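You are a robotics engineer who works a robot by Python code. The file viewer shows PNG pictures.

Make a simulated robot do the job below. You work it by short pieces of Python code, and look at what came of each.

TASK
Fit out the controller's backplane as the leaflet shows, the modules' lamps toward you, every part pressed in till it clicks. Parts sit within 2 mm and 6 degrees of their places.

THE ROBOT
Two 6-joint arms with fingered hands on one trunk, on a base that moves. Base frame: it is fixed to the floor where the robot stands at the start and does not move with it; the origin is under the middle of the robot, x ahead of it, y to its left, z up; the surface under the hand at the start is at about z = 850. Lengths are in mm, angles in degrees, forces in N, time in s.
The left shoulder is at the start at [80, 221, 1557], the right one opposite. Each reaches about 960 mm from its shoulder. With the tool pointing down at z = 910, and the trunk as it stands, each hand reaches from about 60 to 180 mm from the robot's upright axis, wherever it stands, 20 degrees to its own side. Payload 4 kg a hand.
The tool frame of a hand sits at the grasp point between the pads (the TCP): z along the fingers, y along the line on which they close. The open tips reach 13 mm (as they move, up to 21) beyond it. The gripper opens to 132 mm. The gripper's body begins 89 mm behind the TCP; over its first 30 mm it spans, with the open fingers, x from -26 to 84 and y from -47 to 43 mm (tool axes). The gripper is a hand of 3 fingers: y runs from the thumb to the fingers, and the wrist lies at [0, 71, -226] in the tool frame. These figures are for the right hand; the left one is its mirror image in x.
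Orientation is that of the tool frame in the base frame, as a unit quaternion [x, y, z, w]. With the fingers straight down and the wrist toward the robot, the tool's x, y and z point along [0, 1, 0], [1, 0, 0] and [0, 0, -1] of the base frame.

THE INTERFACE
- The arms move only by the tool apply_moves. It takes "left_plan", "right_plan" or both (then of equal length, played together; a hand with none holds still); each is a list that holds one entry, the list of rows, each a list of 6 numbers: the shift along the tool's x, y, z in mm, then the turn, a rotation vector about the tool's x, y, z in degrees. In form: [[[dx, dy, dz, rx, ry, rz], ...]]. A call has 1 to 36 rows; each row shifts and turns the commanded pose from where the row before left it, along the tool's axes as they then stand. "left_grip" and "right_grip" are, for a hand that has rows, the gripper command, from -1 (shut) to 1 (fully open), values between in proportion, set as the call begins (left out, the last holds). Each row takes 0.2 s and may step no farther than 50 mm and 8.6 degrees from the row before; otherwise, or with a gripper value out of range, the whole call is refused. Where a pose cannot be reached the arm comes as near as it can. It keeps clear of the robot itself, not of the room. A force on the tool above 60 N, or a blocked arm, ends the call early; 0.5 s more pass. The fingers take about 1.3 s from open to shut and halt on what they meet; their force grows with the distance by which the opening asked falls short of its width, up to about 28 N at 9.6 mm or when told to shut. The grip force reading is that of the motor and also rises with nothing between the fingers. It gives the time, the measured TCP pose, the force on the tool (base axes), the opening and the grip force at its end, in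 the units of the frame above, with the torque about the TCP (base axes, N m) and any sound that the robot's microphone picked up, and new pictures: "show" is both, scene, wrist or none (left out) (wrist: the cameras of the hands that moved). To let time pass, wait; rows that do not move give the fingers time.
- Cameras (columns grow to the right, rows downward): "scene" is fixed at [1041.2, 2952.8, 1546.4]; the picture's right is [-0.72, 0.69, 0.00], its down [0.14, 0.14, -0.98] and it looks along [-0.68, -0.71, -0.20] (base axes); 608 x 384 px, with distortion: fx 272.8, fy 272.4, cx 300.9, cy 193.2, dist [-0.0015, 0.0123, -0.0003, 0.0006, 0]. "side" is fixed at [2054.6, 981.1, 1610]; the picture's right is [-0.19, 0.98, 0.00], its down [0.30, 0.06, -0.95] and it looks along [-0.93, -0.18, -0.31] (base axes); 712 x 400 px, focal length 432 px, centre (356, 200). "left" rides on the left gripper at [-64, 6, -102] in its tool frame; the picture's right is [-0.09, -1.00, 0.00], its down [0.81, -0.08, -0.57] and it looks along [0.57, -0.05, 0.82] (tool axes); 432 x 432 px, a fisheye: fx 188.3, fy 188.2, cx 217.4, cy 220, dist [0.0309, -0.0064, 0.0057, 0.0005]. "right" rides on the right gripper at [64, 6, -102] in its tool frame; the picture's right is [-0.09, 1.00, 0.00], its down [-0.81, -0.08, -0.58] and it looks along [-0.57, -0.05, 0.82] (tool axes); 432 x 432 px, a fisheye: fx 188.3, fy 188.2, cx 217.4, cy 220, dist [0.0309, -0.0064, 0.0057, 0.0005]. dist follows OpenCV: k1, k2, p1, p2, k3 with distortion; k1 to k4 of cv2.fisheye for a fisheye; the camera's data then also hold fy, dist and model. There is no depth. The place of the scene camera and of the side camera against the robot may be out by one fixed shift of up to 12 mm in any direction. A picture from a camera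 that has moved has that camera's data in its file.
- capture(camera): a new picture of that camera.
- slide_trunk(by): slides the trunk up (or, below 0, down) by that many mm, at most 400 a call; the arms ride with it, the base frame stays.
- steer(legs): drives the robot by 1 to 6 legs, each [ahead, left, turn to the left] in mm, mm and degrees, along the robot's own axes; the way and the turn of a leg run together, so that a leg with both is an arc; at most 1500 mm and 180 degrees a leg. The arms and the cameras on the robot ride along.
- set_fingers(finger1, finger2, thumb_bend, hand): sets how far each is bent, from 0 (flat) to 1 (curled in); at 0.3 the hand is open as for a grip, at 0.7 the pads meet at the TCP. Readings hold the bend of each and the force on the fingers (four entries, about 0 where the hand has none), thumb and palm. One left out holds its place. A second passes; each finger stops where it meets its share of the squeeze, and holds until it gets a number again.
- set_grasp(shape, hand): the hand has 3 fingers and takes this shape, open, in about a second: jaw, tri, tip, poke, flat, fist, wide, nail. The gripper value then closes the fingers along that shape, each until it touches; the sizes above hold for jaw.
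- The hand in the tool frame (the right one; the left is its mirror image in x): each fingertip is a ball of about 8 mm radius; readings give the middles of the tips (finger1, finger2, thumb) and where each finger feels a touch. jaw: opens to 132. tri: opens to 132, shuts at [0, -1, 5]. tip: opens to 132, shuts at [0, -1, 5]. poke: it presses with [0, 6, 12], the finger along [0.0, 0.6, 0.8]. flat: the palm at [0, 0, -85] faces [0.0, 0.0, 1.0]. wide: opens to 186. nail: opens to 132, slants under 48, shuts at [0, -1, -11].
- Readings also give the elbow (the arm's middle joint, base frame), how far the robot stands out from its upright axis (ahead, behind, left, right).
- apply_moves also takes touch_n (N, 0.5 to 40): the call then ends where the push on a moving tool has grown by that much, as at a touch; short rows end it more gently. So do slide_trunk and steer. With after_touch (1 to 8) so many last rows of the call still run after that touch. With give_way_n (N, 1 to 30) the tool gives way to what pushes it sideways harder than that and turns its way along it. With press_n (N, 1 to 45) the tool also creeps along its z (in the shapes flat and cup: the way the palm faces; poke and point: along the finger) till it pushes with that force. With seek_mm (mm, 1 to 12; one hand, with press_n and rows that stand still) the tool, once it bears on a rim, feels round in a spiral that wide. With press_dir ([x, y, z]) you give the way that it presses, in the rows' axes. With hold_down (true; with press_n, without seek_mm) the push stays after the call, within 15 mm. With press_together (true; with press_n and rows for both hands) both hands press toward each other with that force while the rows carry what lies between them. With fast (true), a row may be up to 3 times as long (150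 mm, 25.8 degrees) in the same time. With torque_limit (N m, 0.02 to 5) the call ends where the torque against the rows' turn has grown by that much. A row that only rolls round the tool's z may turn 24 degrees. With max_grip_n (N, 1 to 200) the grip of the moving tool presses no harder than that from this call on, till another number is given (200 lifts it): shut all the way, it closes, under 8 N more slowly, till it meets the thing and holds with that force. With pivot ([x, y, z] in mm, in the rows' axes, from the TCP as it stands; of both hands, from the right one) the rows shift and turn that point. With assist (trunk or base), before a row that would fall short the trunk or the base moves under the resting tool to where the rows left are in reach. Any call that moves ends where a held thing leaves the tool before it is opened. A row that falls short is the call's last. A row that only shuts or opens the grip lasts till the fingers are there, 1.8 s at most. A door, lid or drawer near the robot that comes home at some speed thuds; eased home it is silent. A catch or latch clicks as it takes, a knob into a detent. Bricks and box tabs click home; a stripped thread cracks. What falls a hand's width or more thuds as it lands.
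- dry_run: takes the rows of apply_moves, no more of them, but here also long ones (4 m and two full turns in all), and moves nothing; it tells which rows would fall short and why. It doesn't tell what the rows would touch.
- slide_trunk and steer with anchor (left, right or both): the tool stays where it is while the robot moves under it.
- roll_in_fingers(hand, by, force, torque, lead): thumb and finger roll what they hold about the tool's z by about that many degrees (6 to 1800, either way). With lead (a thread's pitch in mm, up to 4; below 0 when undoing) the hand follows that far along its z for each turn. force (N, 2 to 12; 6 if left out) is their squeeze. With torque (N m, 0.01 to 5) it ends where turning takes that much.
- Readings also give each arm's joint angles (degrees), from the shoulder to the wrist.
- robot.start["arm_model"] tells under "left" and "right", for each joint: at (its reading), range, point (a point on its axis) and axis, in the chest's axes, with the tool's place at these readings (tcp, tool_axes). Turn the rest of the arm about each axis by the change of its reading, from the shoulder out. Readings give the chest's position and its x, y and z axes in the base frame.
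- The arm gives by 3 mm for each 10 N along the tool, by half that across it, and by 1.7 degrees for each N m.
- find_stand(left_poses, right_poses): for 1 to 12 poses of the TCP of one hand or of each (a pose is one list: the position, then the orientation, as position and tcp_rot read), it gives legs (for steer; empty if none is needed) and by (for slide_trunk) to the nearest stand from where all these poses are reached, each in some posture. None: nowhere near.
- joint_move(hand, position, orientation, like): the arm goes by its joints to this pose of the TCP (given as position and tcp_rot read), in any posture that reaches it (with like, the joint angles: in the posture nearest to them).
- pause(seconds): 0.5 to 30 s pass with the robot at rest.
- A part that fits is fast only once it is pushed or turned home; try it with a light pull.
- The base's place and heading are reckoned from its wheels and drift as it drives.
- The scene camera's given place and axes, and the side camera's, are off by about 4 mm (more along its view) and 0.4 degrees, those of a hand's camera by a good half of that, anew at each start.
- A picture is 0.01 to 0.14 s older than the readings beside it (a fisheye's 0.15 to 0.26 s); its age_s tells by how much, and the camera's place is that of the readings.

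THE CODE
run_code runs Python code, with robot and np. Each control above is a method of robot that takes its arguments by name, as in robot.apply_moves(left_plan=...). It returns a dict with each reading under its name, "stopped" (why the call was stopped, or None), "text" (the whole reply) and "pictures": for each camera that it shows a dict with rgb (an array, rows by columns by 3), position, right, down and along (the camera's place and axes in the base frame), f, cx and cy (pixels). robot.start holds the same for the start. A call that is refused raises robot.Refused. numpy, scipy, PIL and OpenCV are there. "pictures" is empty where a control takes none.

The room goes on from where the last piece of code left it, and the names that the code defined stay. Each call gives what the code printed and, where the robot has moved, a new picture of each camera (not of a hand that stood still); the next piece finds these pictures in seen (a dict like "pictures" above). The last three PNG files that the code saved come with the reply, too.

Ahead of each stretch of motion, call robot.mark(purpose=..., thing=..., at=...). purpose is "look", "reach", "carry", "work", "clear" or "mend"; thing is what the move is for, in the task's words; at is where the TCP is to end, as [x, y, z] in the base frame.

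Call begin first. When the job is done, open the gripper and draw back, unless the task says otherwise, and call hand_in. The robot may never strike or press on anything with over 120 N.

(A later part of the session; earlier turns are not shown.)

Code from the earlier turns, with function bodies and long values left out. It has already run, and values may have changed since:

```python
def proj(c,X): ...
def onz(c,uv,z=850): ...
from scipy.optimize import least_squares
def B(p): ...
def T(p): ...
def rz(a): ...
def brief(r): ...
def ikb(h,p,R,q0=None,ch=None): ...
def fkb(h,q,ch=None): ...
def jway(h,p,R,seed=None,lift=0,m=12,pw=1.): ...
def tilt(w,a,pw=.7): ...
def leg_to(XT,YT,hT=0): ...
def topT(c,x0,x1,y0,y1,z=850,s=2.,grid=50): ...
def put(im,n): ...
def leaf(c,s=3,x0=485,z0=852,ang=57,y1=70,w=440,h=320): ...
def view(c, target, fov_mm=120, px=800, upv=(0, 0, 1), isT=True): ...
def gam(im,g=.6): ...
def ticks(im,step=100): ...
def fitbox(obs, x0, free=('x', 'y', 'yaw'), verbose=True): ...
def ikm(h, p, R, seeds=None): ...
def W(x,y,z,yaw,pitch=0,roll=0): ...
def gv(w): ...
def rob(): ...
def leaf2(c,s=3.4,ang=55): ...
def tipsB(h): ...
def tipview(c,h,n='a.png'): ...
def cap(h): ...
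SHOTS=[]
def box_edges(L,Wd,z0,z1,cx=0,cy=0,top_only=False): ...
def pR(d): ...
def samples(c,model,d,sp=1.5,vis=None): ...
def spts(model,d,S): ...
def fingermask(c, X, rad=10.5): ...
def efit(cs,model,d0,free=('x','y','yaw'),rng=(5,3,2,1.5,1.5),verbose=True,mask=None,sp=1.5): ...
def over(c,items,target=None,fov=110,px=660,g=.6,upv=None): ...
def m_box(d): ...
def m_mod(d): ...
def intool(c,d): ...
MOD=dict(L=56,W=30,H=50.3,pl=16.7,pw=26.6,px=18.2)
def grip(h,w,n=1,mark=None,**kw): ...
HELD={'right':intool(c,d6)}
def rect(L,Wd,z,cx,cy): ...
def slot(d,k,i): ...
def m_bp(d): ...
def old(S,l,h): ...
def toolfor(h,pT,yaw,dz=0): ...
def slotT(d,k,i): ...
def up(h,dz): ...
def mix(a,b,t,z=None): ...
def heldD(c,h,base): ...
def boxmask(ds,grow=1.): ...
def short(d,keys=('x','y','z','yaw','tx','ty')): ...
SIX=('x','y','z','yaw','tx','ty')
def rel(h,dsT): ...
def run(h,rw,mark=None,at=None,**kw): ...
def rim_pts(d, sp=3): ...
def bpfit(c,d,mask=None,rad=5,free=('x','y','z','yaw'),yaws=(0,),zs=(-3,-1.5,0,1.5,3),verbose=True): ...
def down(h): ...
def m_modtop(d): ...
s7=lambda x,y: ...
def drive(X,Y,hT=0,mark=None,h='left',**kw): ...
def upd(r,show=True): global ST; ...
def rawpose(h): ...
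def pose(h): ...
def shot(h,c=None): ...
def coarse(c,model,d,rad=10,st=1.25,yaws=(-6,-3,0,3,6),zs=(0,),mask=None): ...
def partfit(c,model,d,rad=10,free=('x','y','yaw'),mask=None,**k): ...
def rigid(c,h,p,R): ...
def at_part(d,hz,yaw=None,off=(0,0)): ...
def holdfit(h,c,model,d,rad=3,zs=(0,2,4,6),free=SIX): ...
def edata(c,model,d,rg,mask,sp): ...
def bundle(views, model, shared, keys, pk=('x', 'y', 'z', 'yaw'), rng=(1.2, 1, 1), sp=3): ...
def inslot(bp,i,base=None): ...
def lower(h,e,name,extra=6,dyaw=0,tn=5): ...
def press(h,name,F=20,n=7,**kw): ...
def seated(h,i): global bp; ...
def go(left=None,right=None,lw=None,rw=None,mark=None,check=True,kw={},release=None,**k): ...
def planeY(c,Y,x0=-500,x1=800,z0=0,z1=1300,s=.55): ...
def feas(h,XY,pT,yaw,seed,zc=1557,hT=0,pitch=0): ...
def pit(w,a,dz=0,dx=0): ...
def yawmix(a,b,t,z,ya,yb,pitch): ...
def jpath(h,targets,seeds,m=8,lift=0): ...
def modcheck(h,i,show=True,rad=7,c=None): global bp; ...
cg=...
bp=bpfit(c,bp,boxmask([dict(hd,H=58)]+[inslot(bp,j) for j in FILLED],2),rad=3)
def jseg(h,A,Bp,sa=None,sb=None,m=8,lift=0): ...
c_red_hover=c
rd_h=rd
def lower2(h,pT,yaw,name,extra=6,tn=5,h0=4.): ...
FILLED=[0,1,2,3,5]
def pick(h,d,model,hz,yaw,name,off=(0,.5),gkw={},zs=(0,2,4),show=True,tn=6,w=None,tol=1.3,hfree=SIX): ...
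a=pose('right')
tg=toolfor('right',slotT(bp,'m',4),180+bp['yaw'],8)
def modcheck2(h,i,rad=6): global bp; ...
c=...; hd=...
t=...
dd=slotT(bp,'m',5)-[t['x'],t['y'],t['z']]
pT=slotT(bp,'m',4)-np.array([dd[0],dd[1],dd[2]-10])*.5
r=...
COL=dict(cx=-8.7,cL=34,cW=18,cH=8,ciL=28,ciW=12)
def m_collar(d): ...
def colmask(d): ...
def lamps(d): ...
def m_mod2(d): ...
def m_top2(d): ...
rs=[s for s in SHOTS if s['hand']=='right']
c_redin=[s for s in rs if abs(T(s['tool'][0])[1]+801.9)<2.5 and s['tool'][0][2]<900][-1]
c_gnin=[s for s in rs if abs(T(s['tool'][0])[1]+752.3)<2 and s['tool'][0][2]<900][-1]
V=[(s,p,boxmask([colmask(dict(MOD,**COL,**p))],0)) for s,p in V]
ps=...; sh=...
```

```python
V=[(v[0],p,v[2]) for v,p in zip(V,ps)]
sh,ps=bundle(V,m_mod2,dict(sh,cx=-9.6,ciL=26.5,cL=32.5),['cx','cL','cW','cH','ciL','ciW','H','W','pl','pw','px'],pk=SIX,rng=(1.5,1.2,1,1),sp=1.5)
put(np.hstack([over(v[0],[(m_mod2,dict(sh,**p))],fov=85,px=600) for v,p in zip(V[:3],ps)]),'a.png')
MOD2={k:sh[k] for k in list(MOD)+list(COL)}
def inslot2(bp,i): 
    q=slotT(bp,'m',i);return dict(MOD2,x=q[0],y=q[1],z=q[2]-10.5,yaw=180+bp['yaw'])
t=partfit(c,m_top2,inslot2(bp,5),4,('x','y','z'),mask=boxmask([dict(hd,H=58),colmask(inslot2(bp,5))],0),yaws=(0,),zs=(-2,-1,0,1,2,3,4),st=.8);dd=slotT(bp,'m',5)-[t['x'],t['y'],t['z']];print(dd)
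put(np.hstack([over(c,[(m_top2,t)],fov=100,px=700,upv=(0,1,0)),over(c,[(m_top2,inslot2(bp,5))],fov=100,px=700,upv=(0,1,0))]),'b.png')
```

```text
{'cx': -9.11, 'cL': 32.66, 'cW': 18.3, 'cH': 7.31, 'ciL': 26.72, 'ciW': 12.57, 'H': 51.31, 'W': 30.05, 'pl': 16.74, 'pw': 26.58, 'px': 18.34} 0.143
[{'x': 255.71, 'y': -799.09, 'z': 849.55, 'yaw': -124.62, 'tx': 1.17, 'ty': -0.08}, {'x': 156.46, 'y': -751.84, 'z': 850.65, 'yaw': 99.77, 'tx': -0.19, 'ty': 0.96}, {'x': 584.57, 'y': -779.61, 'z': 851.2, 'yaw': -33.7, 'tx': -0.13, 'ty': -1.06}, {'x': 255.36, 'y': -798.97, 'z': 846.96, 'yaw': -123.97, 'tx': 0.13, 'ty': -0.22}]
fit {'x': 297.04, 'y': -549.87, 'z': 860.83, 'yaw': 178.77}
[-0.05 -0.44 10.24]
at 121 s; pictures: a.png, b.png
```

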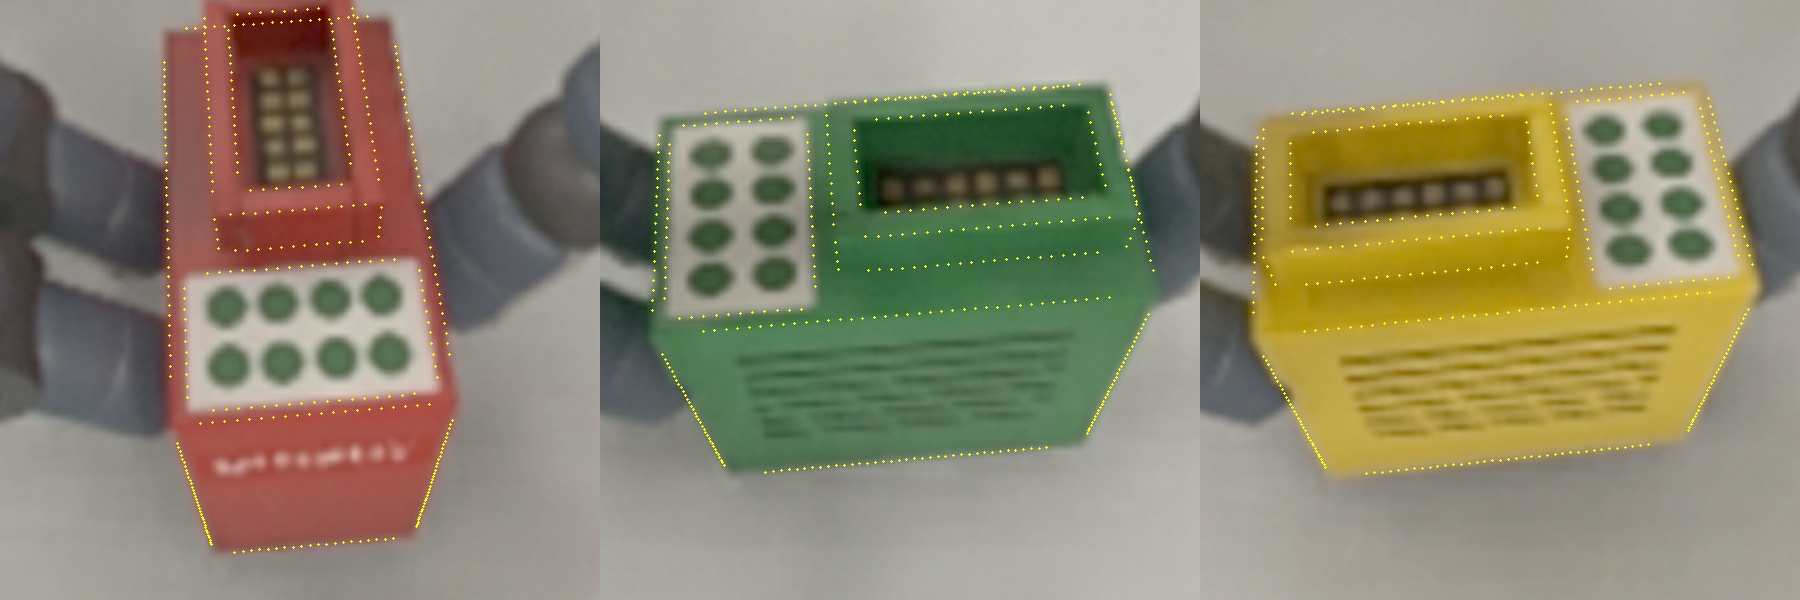

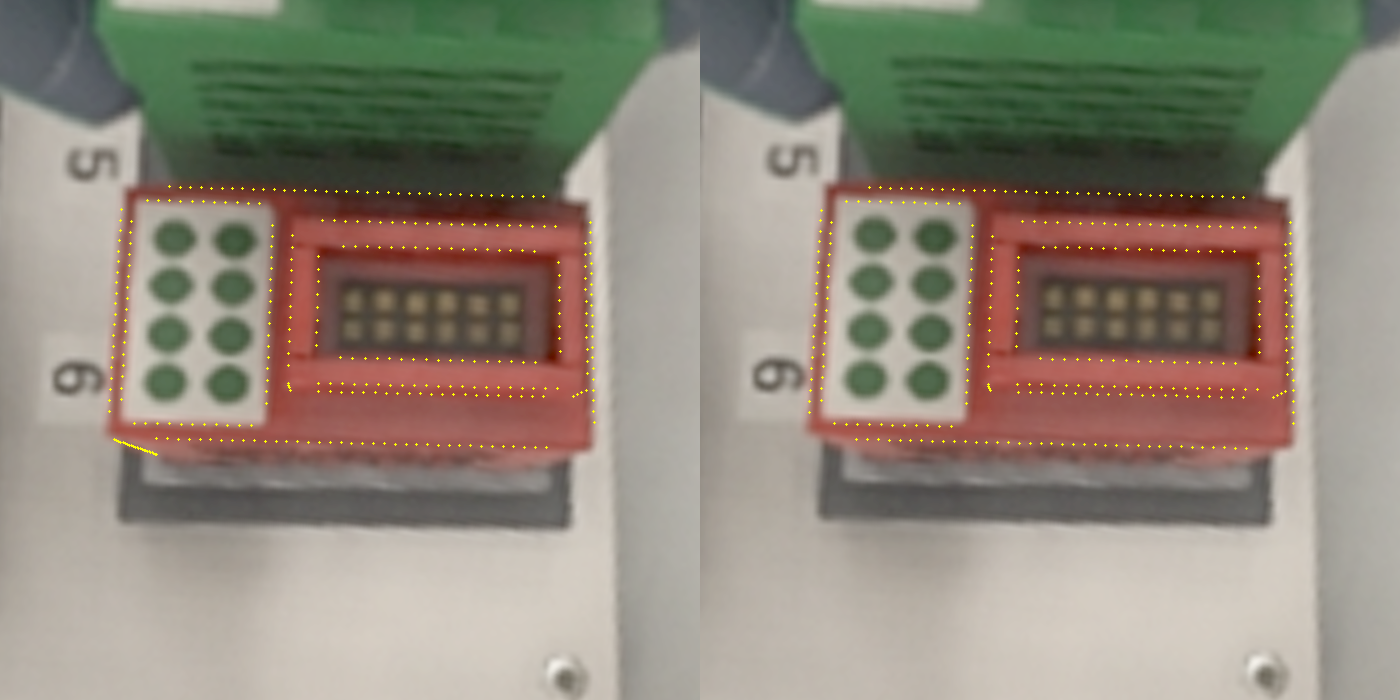

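```python
HELD['right']=intool(c_gnin,dict(MOD2,**ps[1]))
r=lower2('right',slotT(bp,'m',4)+[0,.2,0],180+bp['yaw'],'green module')
r=press('right','green module',F=26,n=9)
```

```text
t 122.5 stopped stopped in row 7 (right hand): the force on the tool changed by as much as was asked; the commanded pose now lies on the row's line, as far along as the tool got
left T [ 221.4  -231.57  990.2 ] yaw -120.3 z [-0.  0. -1.] F [-0.4  0.8  0.4] tq [ 0.02 -0.    0.  ] w 75.5 g 0.0
right T [ 300.14 -509.27  911.8 ] yaw 179.6 z [-0.01 -0.01 -1.  ] F [-0.72  0.54 -1.  ] tq [0.04 0.03 0.03] w 50.8 g 27.7
  >> stopped in row 7 (right hand): the force on the tool changed by as much as was asked; the commanded pose now lies on the row's line, as far along as the tool got
went down 12.1 of gap 12.5
t 124.5 stopped None
left T [ 219.02 -231.41  992.8 ] yaw -120.5 z [-0.  0. -1.] F [-0.02 -0.36  0.6 ] tq [ 0.04 -0.02  0.03] w 75.5 g 0.0
right T [ 300.18 -509.55  902.3 ] yaw 179.7 z [-0.01 -0.   -1.  ] F [-2.78 -4.04 25.3 ] tq [0.04 0.3  0.  ] w 51.3 g 27.5
  >> heard: snap
sank 9.5 [-2.54, 1.12, 14.71]
at 125 s; pictures: scene, right, side
```

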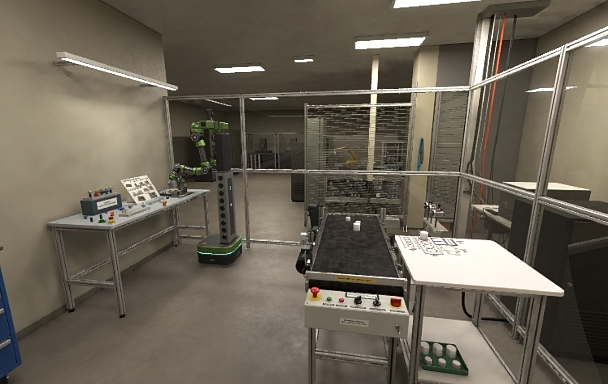

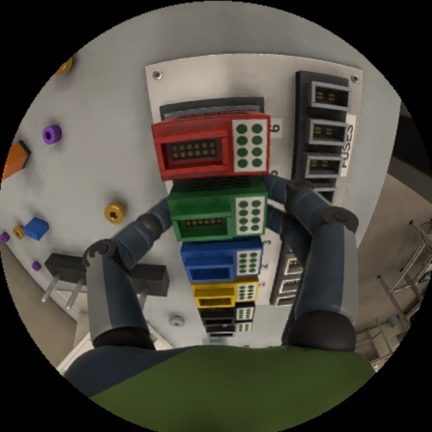

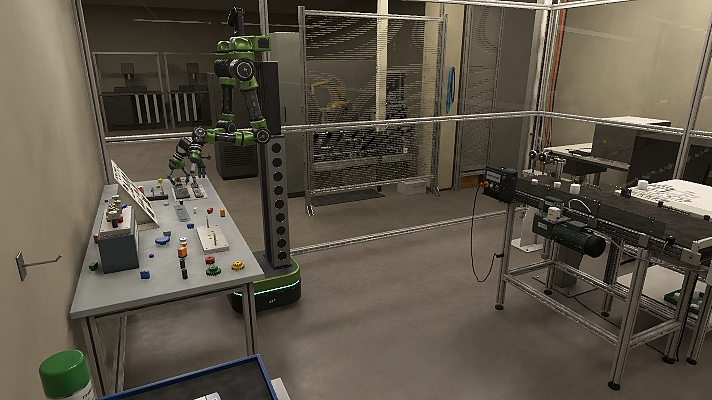

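```python
FILLED=list(range(6))
for i,s in enumerate(SHOTS): print(i,s['hand'],T(s['tool'][0]).round().tolist(),end=' | ')
def near(h,p): 
    L=[s for s in SHOTS if s['hand']==h];return min(L[::-1],key=lambda s:np.linalg.norm(T(s['tool'][0])-p))
sR=near('right',[229,133,893]);sR2=near('right',[228.6,130,928]);sL=near('left',[304,-353,908]);sY=near('right',[494.6,-682.5,891]);sG=near('left',[426.7,564.6,893.6])
vs=[view(sR,[322,180,860],60,500),view(sR,[200,-5,860],60,500),view(sY,[393,-772,860],60,500),view(sL,[322,-237,860],60,500),view(sR,[150,72,865],70,500),view(sG,[525,630,865],60,500)]
put(np.vstack([np.hstack([ticks(gam(v['rgb'])) for v in vs[:3]]),np.hstack([ticks(gam(v['rgb'])) for v in vs[3:]])]),'a.png')
```

```text
0 right [471.0, -714.0, 964.0] | 1 right [479.0, -709.0, 911.0] | 2 right [495.0, -683.0, 945.0] | 3 right [495.0, -682.0, 892.0] | 4 right [495.0, -682.0, 891.0] | 5 right [296.0, -389.0, 931.0] | 6 right [298.0, -391.0, 916.0] | 7 right [300.0, -389.0, 911.0] | 8 right [301.0, -388.0, 905.0] | 9 right [301.0, -388.0, 905.0] | 10 right [299.0, -390.0, 906.0] | 11 right [224.0, -635.0, 985.0] | 12 left [369.0, -206.0, 984.0] | 13 right [225.0, 124.0, 984.0] | 14 left [372.0, 551.0, 984.0] | 15 right [224.0, 124.0, 984.0] | 16 left [371.0, 552.0, 985.0] | 17 right [228.0, 131.0, 929.0] | 18 left [427.0, 565.0, 927.0] | 19 right [228.0, 131.0, 929.0] | 20 left [427.0, 565.0, 927.0] | 21 right [230.0, 134.0, 893.0] | 22 left [426.0, 564.0, 893.0] | 23 right [279.0, -649.0, 998.0] | 24 left [301.0, -345.0, 999.0] | 25 left [302.0, -352.0, 921.0] | 26 left [304.0, -353.0, 909.0] | 27 right [300.0, -471.0, 924.0] | 28 right [577.0, -782.0, 936.0] | 29 right [584.0, -779.0, 892.0] | 30 right [349.0, -664.0, 975.0] | 31 left [222.0, -231.0, 991.0] | 32 right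 [303.0, -429.0, 924.0] | 33 right [303.0, -429.0, 924.0] | 34 right [300.0, -431.0, 920.0] | 35 right [253.0, -799.0, 938.0] | 36 right [252.0, -802.0, 892.0] | 37 right [295.0, -551.0, 924.0] | 38 right [157.0, -749.0, 939.0] | 39 right [157.0, -752.0, 891.0] | 40 right [157.0, -752.0, 891.0] | 41 right [300.0, -511.0, 924.0] |
at 125 s; pictures: a.png
```

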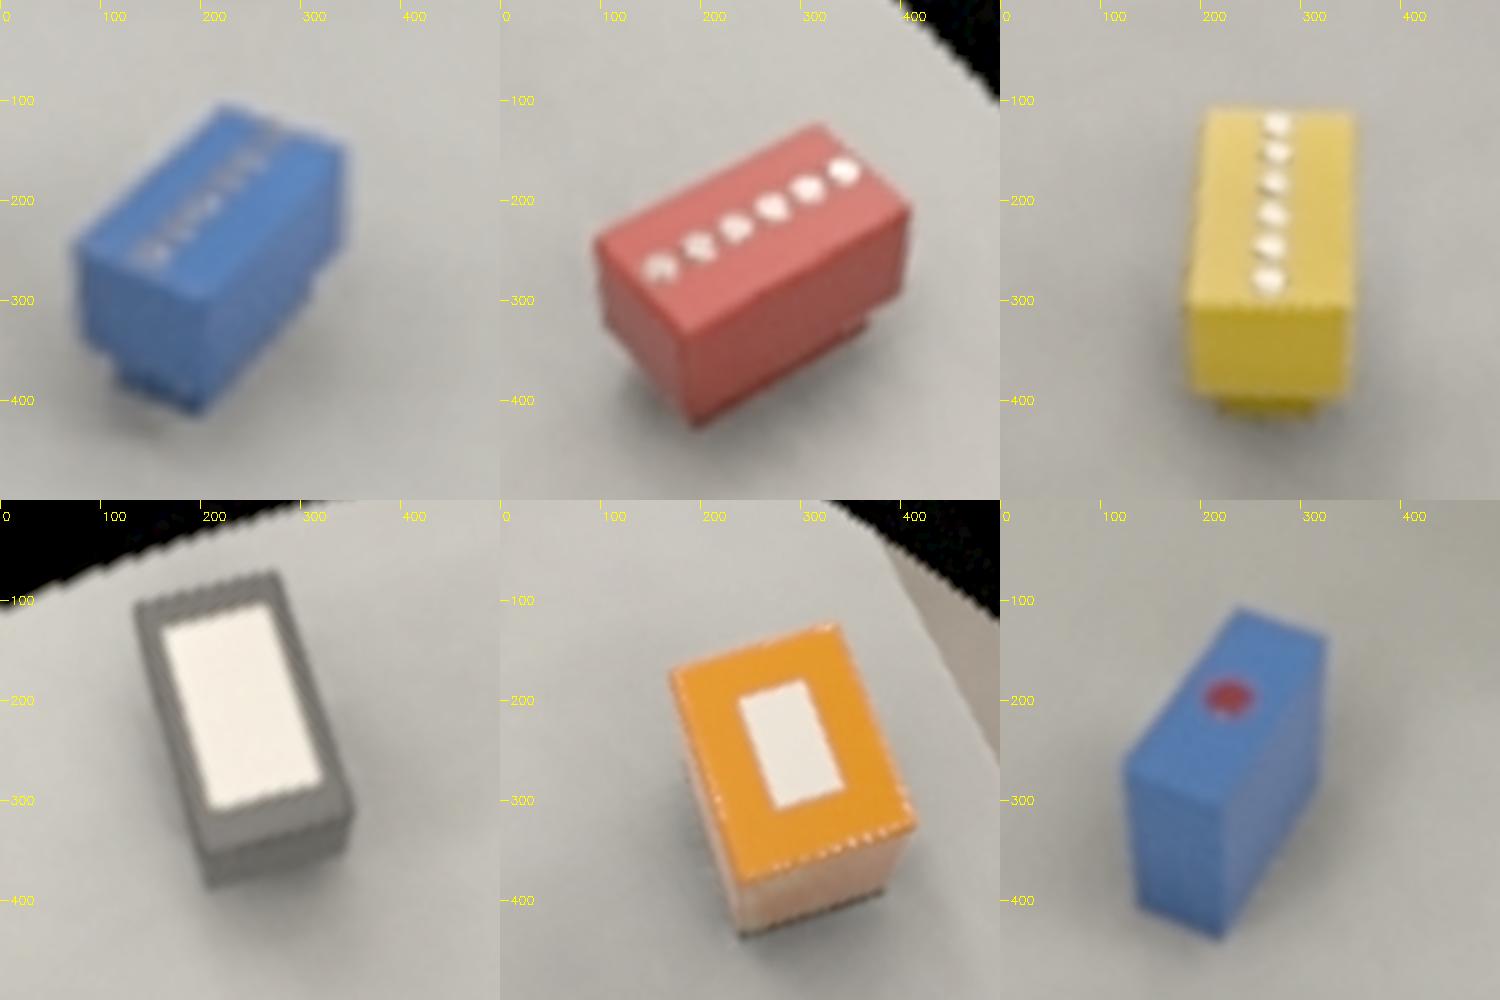

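```python
def m_plug(d): return box_edges(d['L'],d['W'],d['fH'],d['H'])+box_edges(d['fL'],d['fW'],0,d['fH'])
def bodymask(d):
    p,R=pR(d);q=p+R@np.array([0,0,d['fH']+.2]);return dict(d,x=q[0],y=q[1],z=q[2],L=d['L']-1,W=d['W']-1,H=d['H']-d['fH']-.7)
def init(v,corners,d,H):
    q=T(onz(v,corners,850+H));ctr=q.mean(0);e=(q[0]+q[1])/2-(q[2]+q[3])/2
    print(ctr,'L',np.linalg.norm(e).round(1),'W',((np.linalg.norm(q[0]-q[1])+np.linalg.norm(q[2]-q[3]))/2).round(1))
    return dict(d,x=ctr[0],y=ctr[1],z=850,yaw=np.degrees(np.arctan2(e[1],e[0])))
PL=dict(L=32,W=18,H=24,fL=26,fW=12,fH=7.3)
pb=init(vs[0],[(72,243),(203,295),(350,147),(225,100)],PL,24)
pr=init(vs[1],[(93,238),(185,332),(414,207),(318,122)],PL,24)
py=init(vs[2],[(185,305),(352,305),(355,112),(207,108)],PL,24)
pc=init(vs[3],[(203,352),(356,313),(278,70),(134,105)],PL,24)
rl=init(vs[4],[(242,382),(418,325),(335,120),(168,170)],dict(L=28,W=22,H=36),36)
fu=init(vs[5],[(121,264),(222,303),(329,137),(239,104)],dict(L=28,W=12,H=30),30)
V=[]
for d,ids in ((pb,(21,19)),(pr,(21,19)),(py,(3,2,28))):
    for i in ids:
        s=SHOTS[i];t=partfit(s,m_plug,d,5,mask=None,yaws=(0,));V.append((s,t,boxmask([bodymask(t)],0)))
sh,ps=bundle(V,m_plug,PL,['L','W','H','fL','fW','fH'],pk=('x','y','yaw'),rng=(2,1.5,1.2,1),sp=1.2)
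put(np.hstack([over(V[i][0],[(m_plug,dict(sh,**ps[i]))],fov=55,px=420) for i in (0,2,4,6)]),'a.png')
PLf=sh;PLs=ps
```

```text
[314.3  181.04 874.  ] L 31.2 W 17.0
[197.37   3.3  874.  ] L 30.9 W 17.0
[ 392.58 -765.32  874.  ] L 31.0 W 17.4
[ 321.11 -236.79  874.  ] L 30.4 W 16.9
[148.64  80.6  886.  ] L 27.7 W 21.4
[519.35 631.95 880.  ] L 27.3 W 11.8
fit {'x': 313.22, 'y': 181.13, 'z': 850.0, 'yaw': 172.72}
fit {'x': 313.75, 'y': 181.44, 'z': 850.0, 'yaw': 174.6}
fit {'x': 197.93, 'y': 4.1, 'z': 850.0, 'yaw': 50.98}
fit {'x': 197.46, 'y': 2.66, 'z': 850.0, 'yaw': 51.52}
fit {'x': 393.61, 'y': -762.14, 'z': 850.0, 'yaw': 62.01}
fit {'x': 391.19, 'y': -766.02, 'z': 850.0, 'yaw': 67.28}
fit {'x': 398.25, 'y': -765.13, 'z': 850.0, 'yaw': 68.32}
{'L': 31.13, 'W': 17.12, 'H': 22.08, 'fL': 25.59, 'fW': 12.41, 'fH': 4.02} 0.159
[{'x': 315.85, 'y': 182.17, 'z': 850.0, 'yaw': 170.26}, {'x': 315.58, 'y': 182.3, 'z': 850.0, 'yaw': 171.17}, {'x': 197.86, 'y': 1.41, 'z': 850.0, 'yaw': 50.43}, {'x': 197.43, 'y': 1.28, 'z': 850.0, 'yaw': 50.66}, {'x': 392.83, 'y': -764.14, 'z': 850.0, 'yaw': 64.51}, {'x': 390.84, 'y': -767.31, 'z': 850.0, 'yaw': 65.91}, {'x': 397.13, 'y': -764.31, 'z': 850.0, 'yaw': 64.91}]
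at 125 s; pictures: a.png
```

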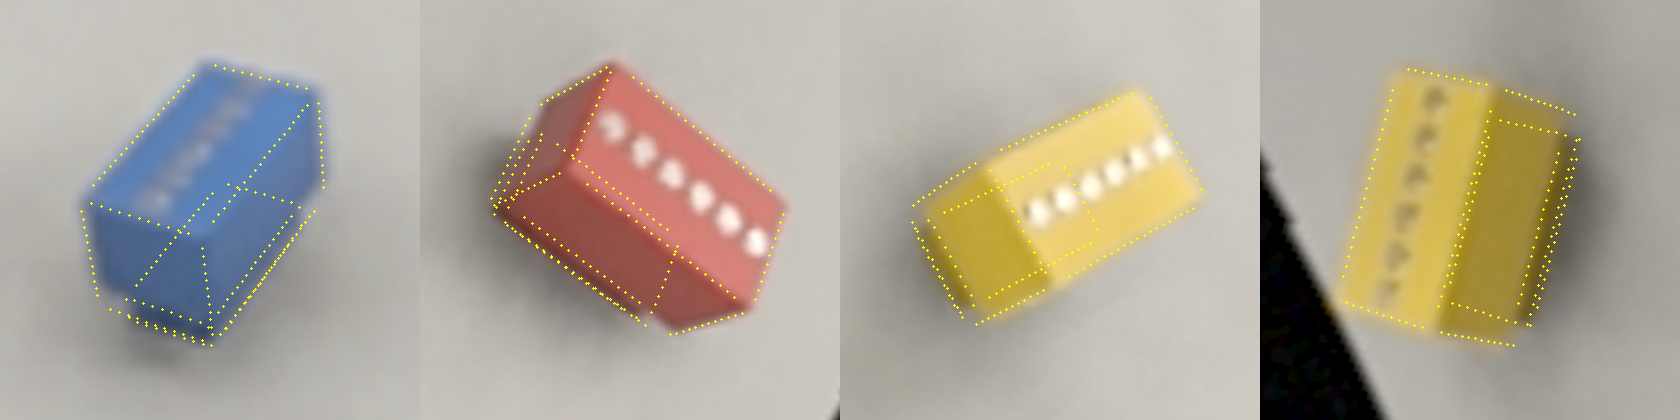

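```python
OB=[(vs[0],[('t',1,-1,72,243),('t',1,1,203,295),('t',-1,1,350,147),('t',-1,-1,225,100),('b',1,-1,82,340),('b',-1,1,347,242),('f',1,-1,118,388),('f',1,1,198,418),('f',-1,1,312,298)]),
    (vs[1],[('t',1,-1,93,238),('t',1,1,185,332),('t',-1,1,414,207),('t',-1,-1,318,122),('b',1,-1,106,322),('b',1,1,193,432),('b',-1,1,404,293),('f',-1,1,368,330)]),
    (vs[2],[('t',1,-1,185,305),('t',1,1,352,305),('t',-1,1,355,112),('t',-1,-1,207,108),('b',1,-1,190,397),('b',1,1,346,397),('f',1,-1,216,419),('f',1,1,318,419)])]
def f(x):
    L,Wd,H,fL,fW,fH=x[:6];o=[]
    for i,(v,ob) in enumerate(OB):
        X,Y,yw=x[6+3*i:9+3*i]
        for k,a,b,u,w in ob:
            q=dict(t=[a*L/2,b*Wd/2,H],b=[a*L/2,b*Wd/2,fH],f=[a*fL/2,b*fW/2,0])[k]
            o.append(proj(v,B(np.array([X,Y,850])+rz(yw)@q))-[u,w])
    return np.concatenate(o)
s=least_squares(f,[31,17,24,26,12,7,315,182,171,197,2,51,392,-765,65]);print(s.x,np.abs(s.fun).max())
PL=dict(zip(['L','W','H','fL','fW','fH'],s.x[:6]))
V=[]
for k,ids in enumerate(((21,19),(21,19),(3,2))):
    for i in ids:
        t=partfit(SHOTS[i],m_plug,dict(PL,x=s.x[6+3*k],y=s.x[7+3*k],yaw=s.x[8+3*k],z=850),2.5,st=.6,yaws=(0,));V.append((SHOTS[i],t,boxmask([bodymask(t)],0)))
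sh,ps=bundle(V,m_plug,PL,['L','W','H','fL','fW','fH'],pk=('x','y','yaw'),rng=(1.2,1,1),sp=1.2)
put(np.hstack([over(V[i][0],[(m_plug,dict(sh,**ps[i]))],fov=55,px=450) for i in (0,2,4)]),'a.png')
PLf=sh;PLs=ps
```

```text
[  31.33   17.45   22.74   25.85   11.46    7.66  315.94  181.73  170.55
  197.54    2.15   50.73  392.19 -766.48   66.38] 8.931148150874776
fit {'x': 315.29, 'y': 181.48, 'z': 850.0, 'yaw': 171.77}
fit {'x': 314.91, 'y': 181.7, 'z': 850.0, 'yaw': 171.41}
fit {'x': 197.77, 'y': 1.99, 'z': 850.0, 'yaw': 50.37}
fit {'x': 197.31, 'y': 2.12, 'z': 850.0, 'yaw': 50.84}
fit {'x': 392.89, 'y': -763.84, 'z': 850.0, 'yaw': 65.85}
fit {'x': 391.2, 'y': -766.24, 'z': 850.0, 'yaw': 66.18}
{'L': 31.33, 'W': 17.38, 'H': 21.85, 'fL': 25.88, 'fW': 12.55, 'fH': 6.32} 0.158
[{'x': 316.15, 'y': 181.94, 'z': 850.0, 'yaw': 171.71}, {'x': 315.61, 'y': 182.08, 'z': 850.0, 'yaw': 171.47}, {'x': 197.97, 'y': 1.23, 'z': 850.0, 'yaw': 50.48}, {'x': 197.45, 'y': 1.43, 'z': 850.0, 'yaw': 50.85}, {'x': 392.57, 'y': -764.41, 'z': 850.0, 'yaw': 66.82}, {'x': 390.99, 'y': -766.86, 'z': 850.0, 'yaw': 66.04}]
at 125 s; pictures: a.png
```

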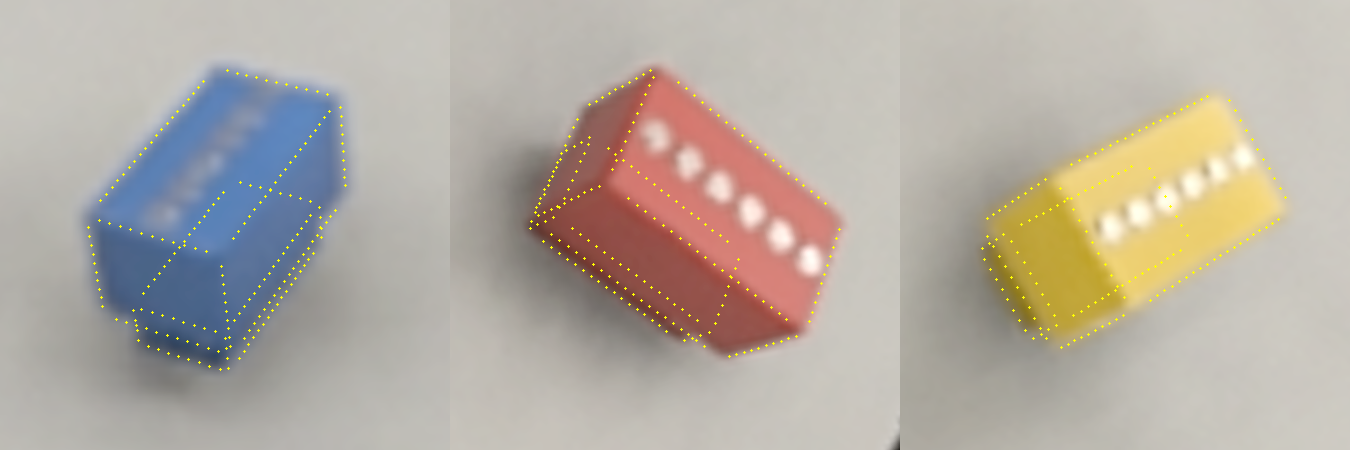

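```python
PL=dict(L=31.2,W=17.3,H=22.4,fL=26,fW=12,fH=7.2)
pc=dict(pc,**PL);print(short(pc))
pc=partfit(SHOTS[26],m_box,dict(pc,z=857.2,H=15.2),3,st=.7);pc=dict(pc,**PL,z=850)
a=pose('right');tg=W(396,-765,905,66.3);al=pose('left');tl=W(pc['x'],pc['y'],905,pc['yaw']-180 if pc['yaw']>0 else pc['yaw'])
r=go(right=[up('right',45),mix(a,tg,.25,965),mix(a,tg,.9,940),tg],left=[mix(al,tl,.9,945),tl],rw=74,lw=50,release='right',mark=('reach','yellow plug'),blend=.6)
if r:
    cr=shot('right');cl=shot('left')
    py=partfit(cr,m_plug,dict(PL,x=396,y=-765,z=850,yaw=66.3),7,st=1);pc=partfit(cl,m_plug,pc,7,st=1)
    print(intool(cr,py)[0],intool(cl,pc)[0])
    put(np.hstack([over(cr,[(m_plug,py)],fov=60),over(cl,[(m_plug,pc)],fov=60)]),'a.png')
```

```text
{'x': 321.11, 'y': -236.79, 'z': 850.0, 'yaw': -97.5}
fit {'x': 320.89, 'y': -235.95, 'z': 857.2, 'yaw': -97.26}
t 129.1 stopped None
left T [ 322.93 -236.09  904.2 ] yaw -97.2 z [-0. -0. -1.] F [-0.34 -0.12  0.2 ] tq [ 0.01 -0.01  0.01] w 49.5 g 0.1
right T [ 393.34 -766.32  904.9 ] yaw 66.0 z [-0.01 -0.   -1.  ] F [-0.34 -0.62  0.3 ] tq [ 0.03 -0.02  0.01] w 72.3 g 0.1
fit {'x': 397.95, 'y': -767.49, 'z': 850.0, 'yaw': 66.47}
fit {'x': 328.39, 'y': -235.86, 'z': 850.0, 'yaw': -98.04}
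[-5.35  1.11 55.38] [ 5.47 -1.53 53.77]
at 129 s; pictures: scene, right, left, side, a.png
```

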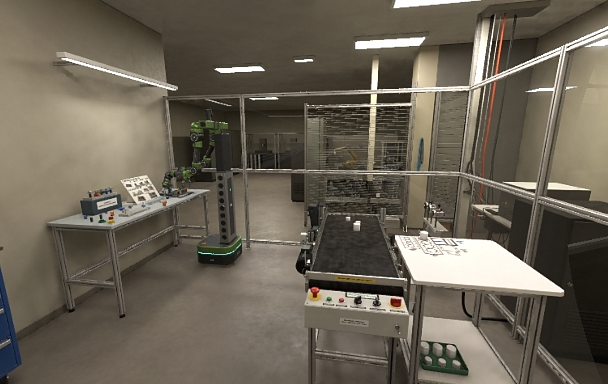

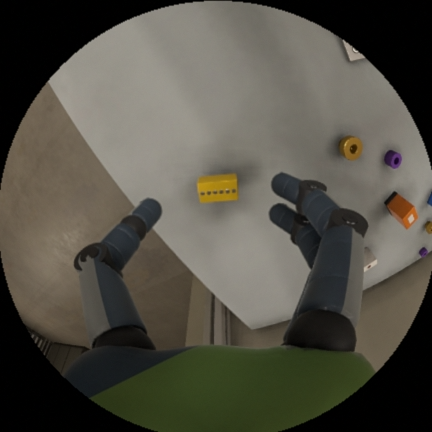

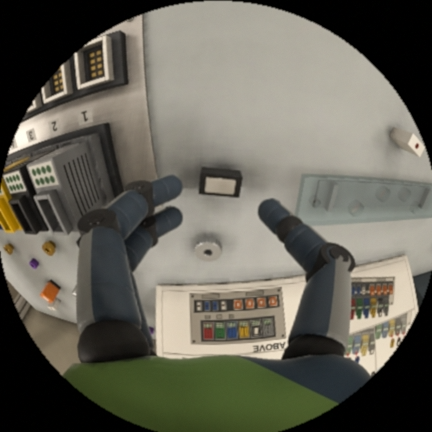

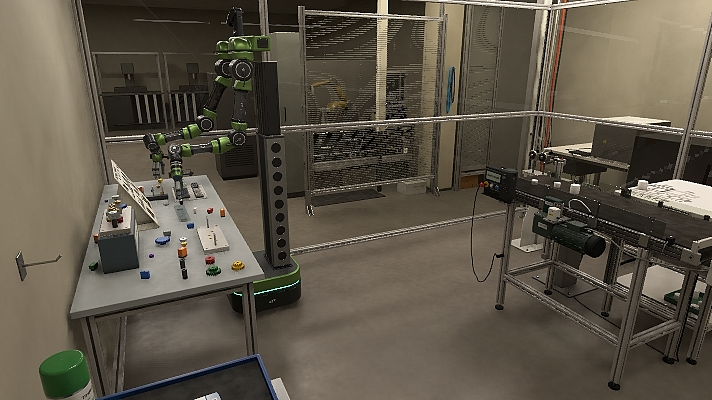

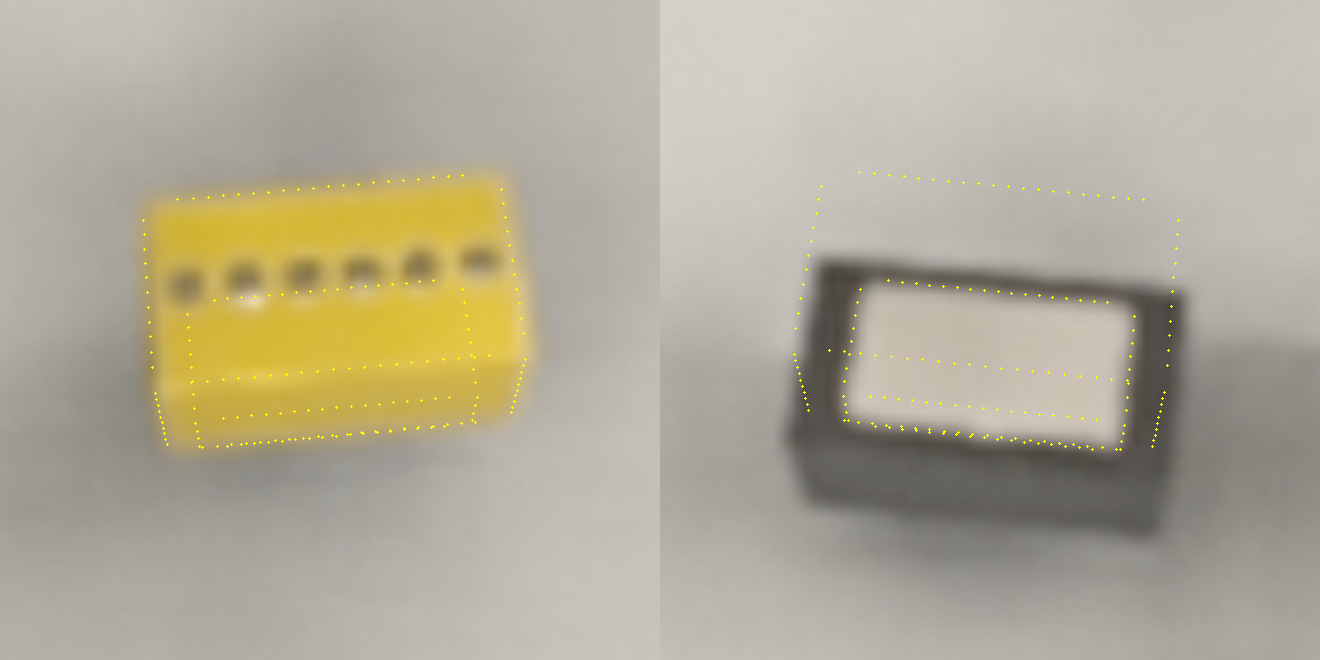

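```python
def m_body(d): return box_edges(d['L'],d['W'],d['fH'],d['H'])
def m_card(d): return m_body(d)+rect(d['lL'],d['lW'],d['H'],0,0)
CARD=dict(PL,lL=23,lW=13)
py=partfit(cr,m_body,dict(PL,x=396,y=-765,z=850,yaw=66.3),7,st=.8);pc=partfit(cl,m_card,dict(CARD,x=321,y=-236,z=850,yaw=-97.3),5,st=.8)
t=efit(cl,m_card,pc,('x','y','yaw','L','W','fH','lL','lW'),rng=(1.5,1.2,1))
t2=efit(cr,m_body,py,('x','y','yaw','L','W','fH'),rng=(1.5,1.2,1))
print(intool(cr,py)[0],intool(cl,pc)[0])
put(np.hstack([over(cr,[(m_body,py)],fov=60),over(cl,[(m_card,pc)],fov=60)]),'a.png')
```

```text
fit {'x': 397.75, 'y': -767.41, 'z': 850.0, 'yaw': 66.06}
fit {'x': 319.92, 'y': -235.64, 'z': 850.0, 'yaw': -97.55}
{'L': 31.37, 'W': 17.56, 'H': 22.4, 'fL': 26.0, 'fW': 12.0, 'fH': 7.52, 'lL': 23.14, 'lW': 12.78, 'x': 319.9, 'y': -235.66, 'z': 850.0, 'yaw': -97.71} n 148 med 0.11
{'L': 30.69, 'W': 17.78, 'H': 22.4, 'fL': 26.0, 'fW': 12.0, 'fH': 9.73, 'x': 397.42, 'y': -767.1, 'z': 850.0, 'yaw': 66.67} n 95 med 0.1
[-5.13  1.1  55.38] [-2.96 -0.69 53.78]
at 129 s; pictures: a.png
```

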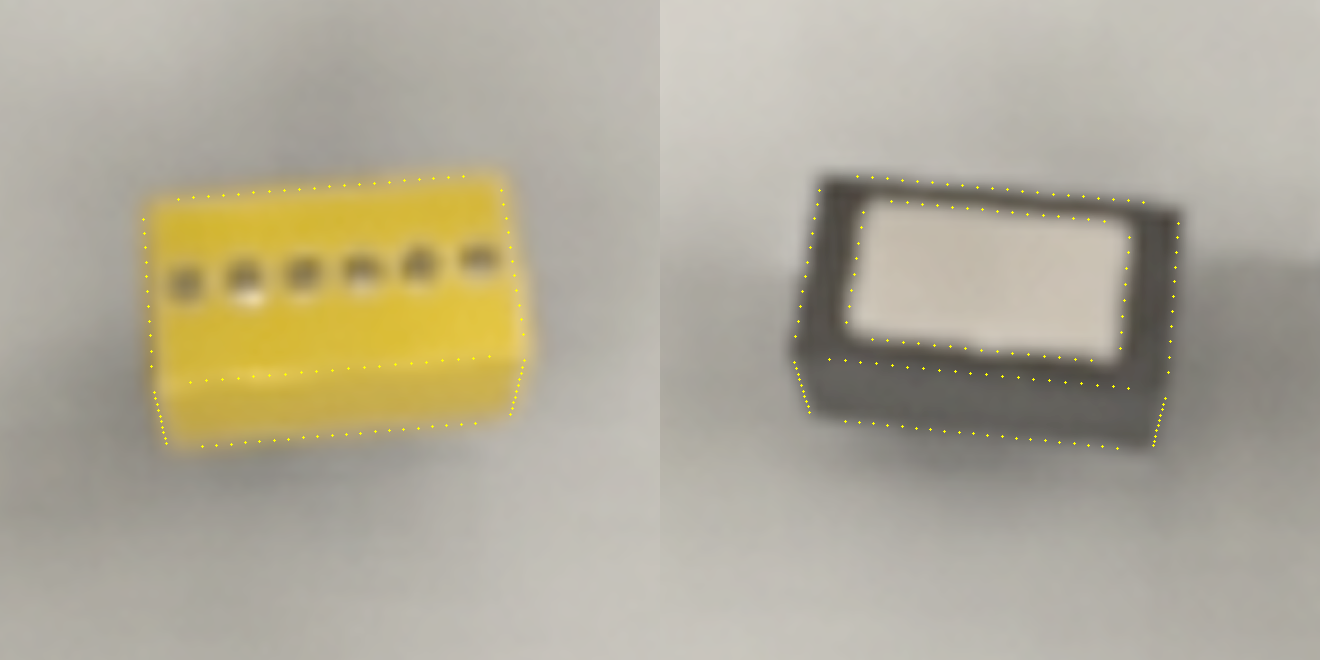

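```python
def wp_down(h,d,hz,yaw,off=(0,0)):
    tg=at_part(d,hz,yaw,off);a=pose(h);return [mix(a,tg,1,a[0][2]-.35*(a[0][2]-tg[0][2])),tg]
r=go(right=wp_down('right',py,19.5,py['yaw']),left=wp_down('left',pc,19.5,pc['yaw']),rw=48,mark=('reach','yellow plug'),step=12,kw=dict(touch_n=5))
cr=shot('right');cl=shot('left')
py=partfit(cr,m_body,py,4,st=.8,yaws=(0,));pc=partfit(cl,m_card,pc,4,st=.8,yaws=(0,))
orr,ol=intool(cr,py)[0],intool(cl,pc)[0];print(orr,ol)
put(np.hstack([over(cr,[(m_body,py)],fov=80),over(cl,[(m_card,pc)],fov=80)]),'a.png')
```

```text
t 131.2 stopped None
left T [ 319.31 -235.75  868.3 ] yaw -97.3 z [ 0.  0. -1.] F [-0.22  1.54  0.4 ] tq [ 0.01 -0.03  0.02] w 49.5 g 0.1
right T [ 397.64 -769.92  868.9 ] yaw 66.0 z [ 0. -0. -1.] F [-0.02  0.64 -0.3 ] tq [ 0.01  0.03 -0.03] w 47.1 g 0.1
fit {'x': 396.68, 'y': -767.68, 'z': 850.0, 'yaw': 65.59}
fit {'x': 320.9, 'y': -235.69, 'z': 850.0, 'yaw': -97.56}
[ 1.34  0.66 19.13] [ 1.76 -0.56 18.13]
at 131 s; pictures: scene, right, left, side, a.png
```

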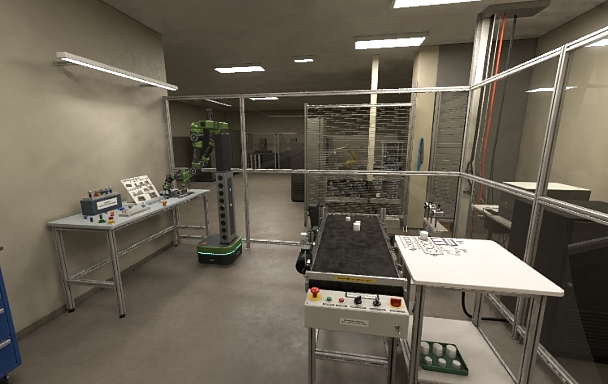

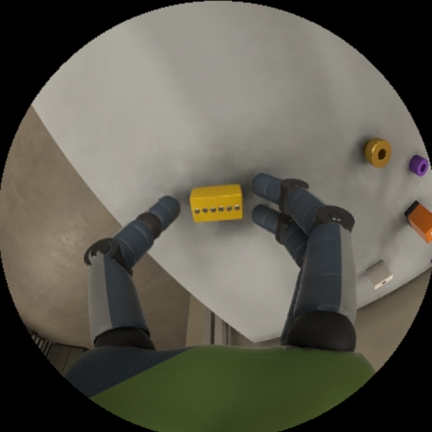

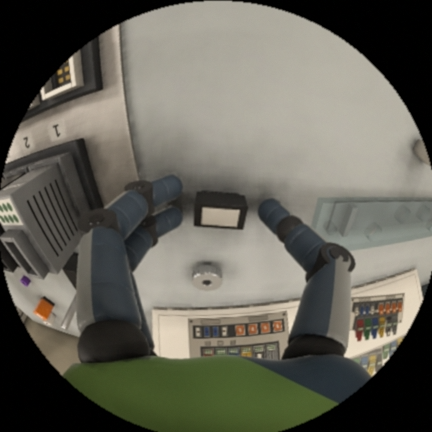

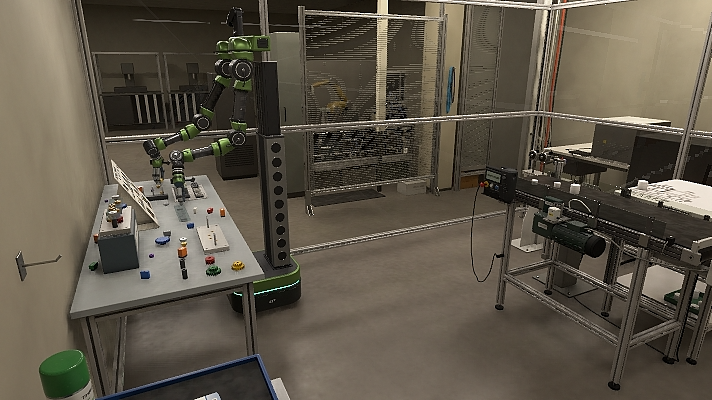

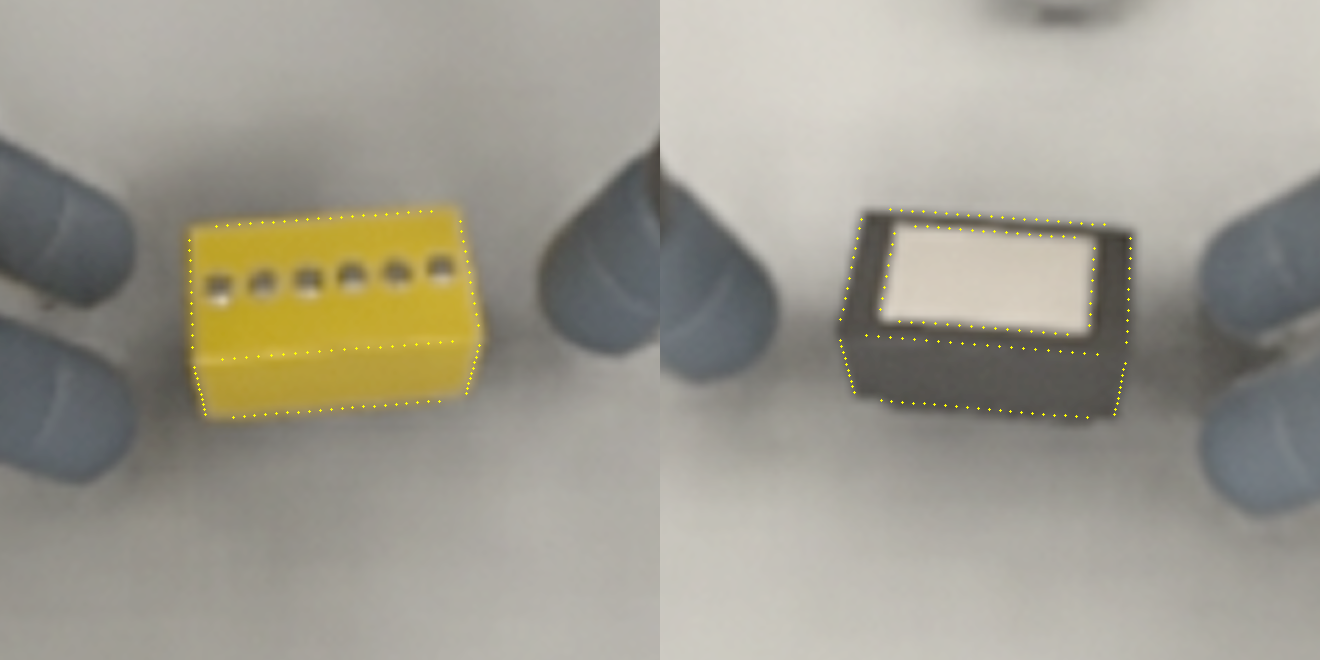

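```python
r=upd(robot.apply_moves(right_plan=[[[1.0,0,0,0,0,0]]],left_plan=[[[1.4,0,-1,0,0,0]]]),False)
r=upd(robot.apply_moves(left_plan=[[[0]*6]],right_plan=[[[0]*6]],left_grip=-1,right_grip=-1),False);brief(r)
for h in ('left','right'): print(r[h+'_fingertips'],r[h+'_finger forces'],r.get(h+'_touch'))
cr=shot('right');cl=shot('left')
pyh=holdfit('right',cr,m_body,py,zs=(0,1.5,3));pch=holdfit('left',cl,m_card,pc,zs=(0,1.5,3))
put(np.hstack([over(cr,[(m_body,pyh)],fov=70),over(cl,[(m_card,pch)],fov=70)]),'a.png')
```

```text
t 133.4 stopped None
left T [ 321.67 -235.77  869.  ] yaw -97.3 z [ 0.  0. -1.] F [-0.36  0.02 -0.2 ] tq [0.01 0.   0.  ] w 25.1 g 19.2
right T [ 398.72 -767.47  869.2 ] yaw 66.0 z [ 0. -0. -1.] F [-0.36  0.52  0.2 ] tq [ 0.01  0.04 -0.01] w 28.3 g 19.3
[[-11.5, 26.0, 6.7], [12.0, 13.7, 3.9], [-0.5, -15.8, 1.0]] [14.8, 5.4, 0.1, 0.1, 16.5, 0.0] [[-10.9, 21.0, 4.7], [5.6, 13.7, 3.3], [-1.3, -10.4, 3.0]]
[[12.0, 21.6, 5.2], [-11.9, 21.5, 5.0], [-0.4, -20.8, 3.2]] [11.4, 8.5, 0.1, 0.0, 20.4, 0.0] [[10.7, 17.2, 4.9], [-8.0, 18.0, 4.6], [0.4, -15.9, 2.6]]
right held {'x': 396.67, 'y': -765.8, 'z': 853.23, 'yaw': 69.67, 'tx': 3.93, 'ty': -0.51} [ 1.92  1.06 16.23]
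left held {'x': 319.71, 'y': -237.4, 'z': 852.85, 'yaw': -107.09, 'tx': -0.33, 'ty': -1.05} [-1.9   1.95 16.54]
at 133 s; pictures: scene, right, left, side, a.png
```

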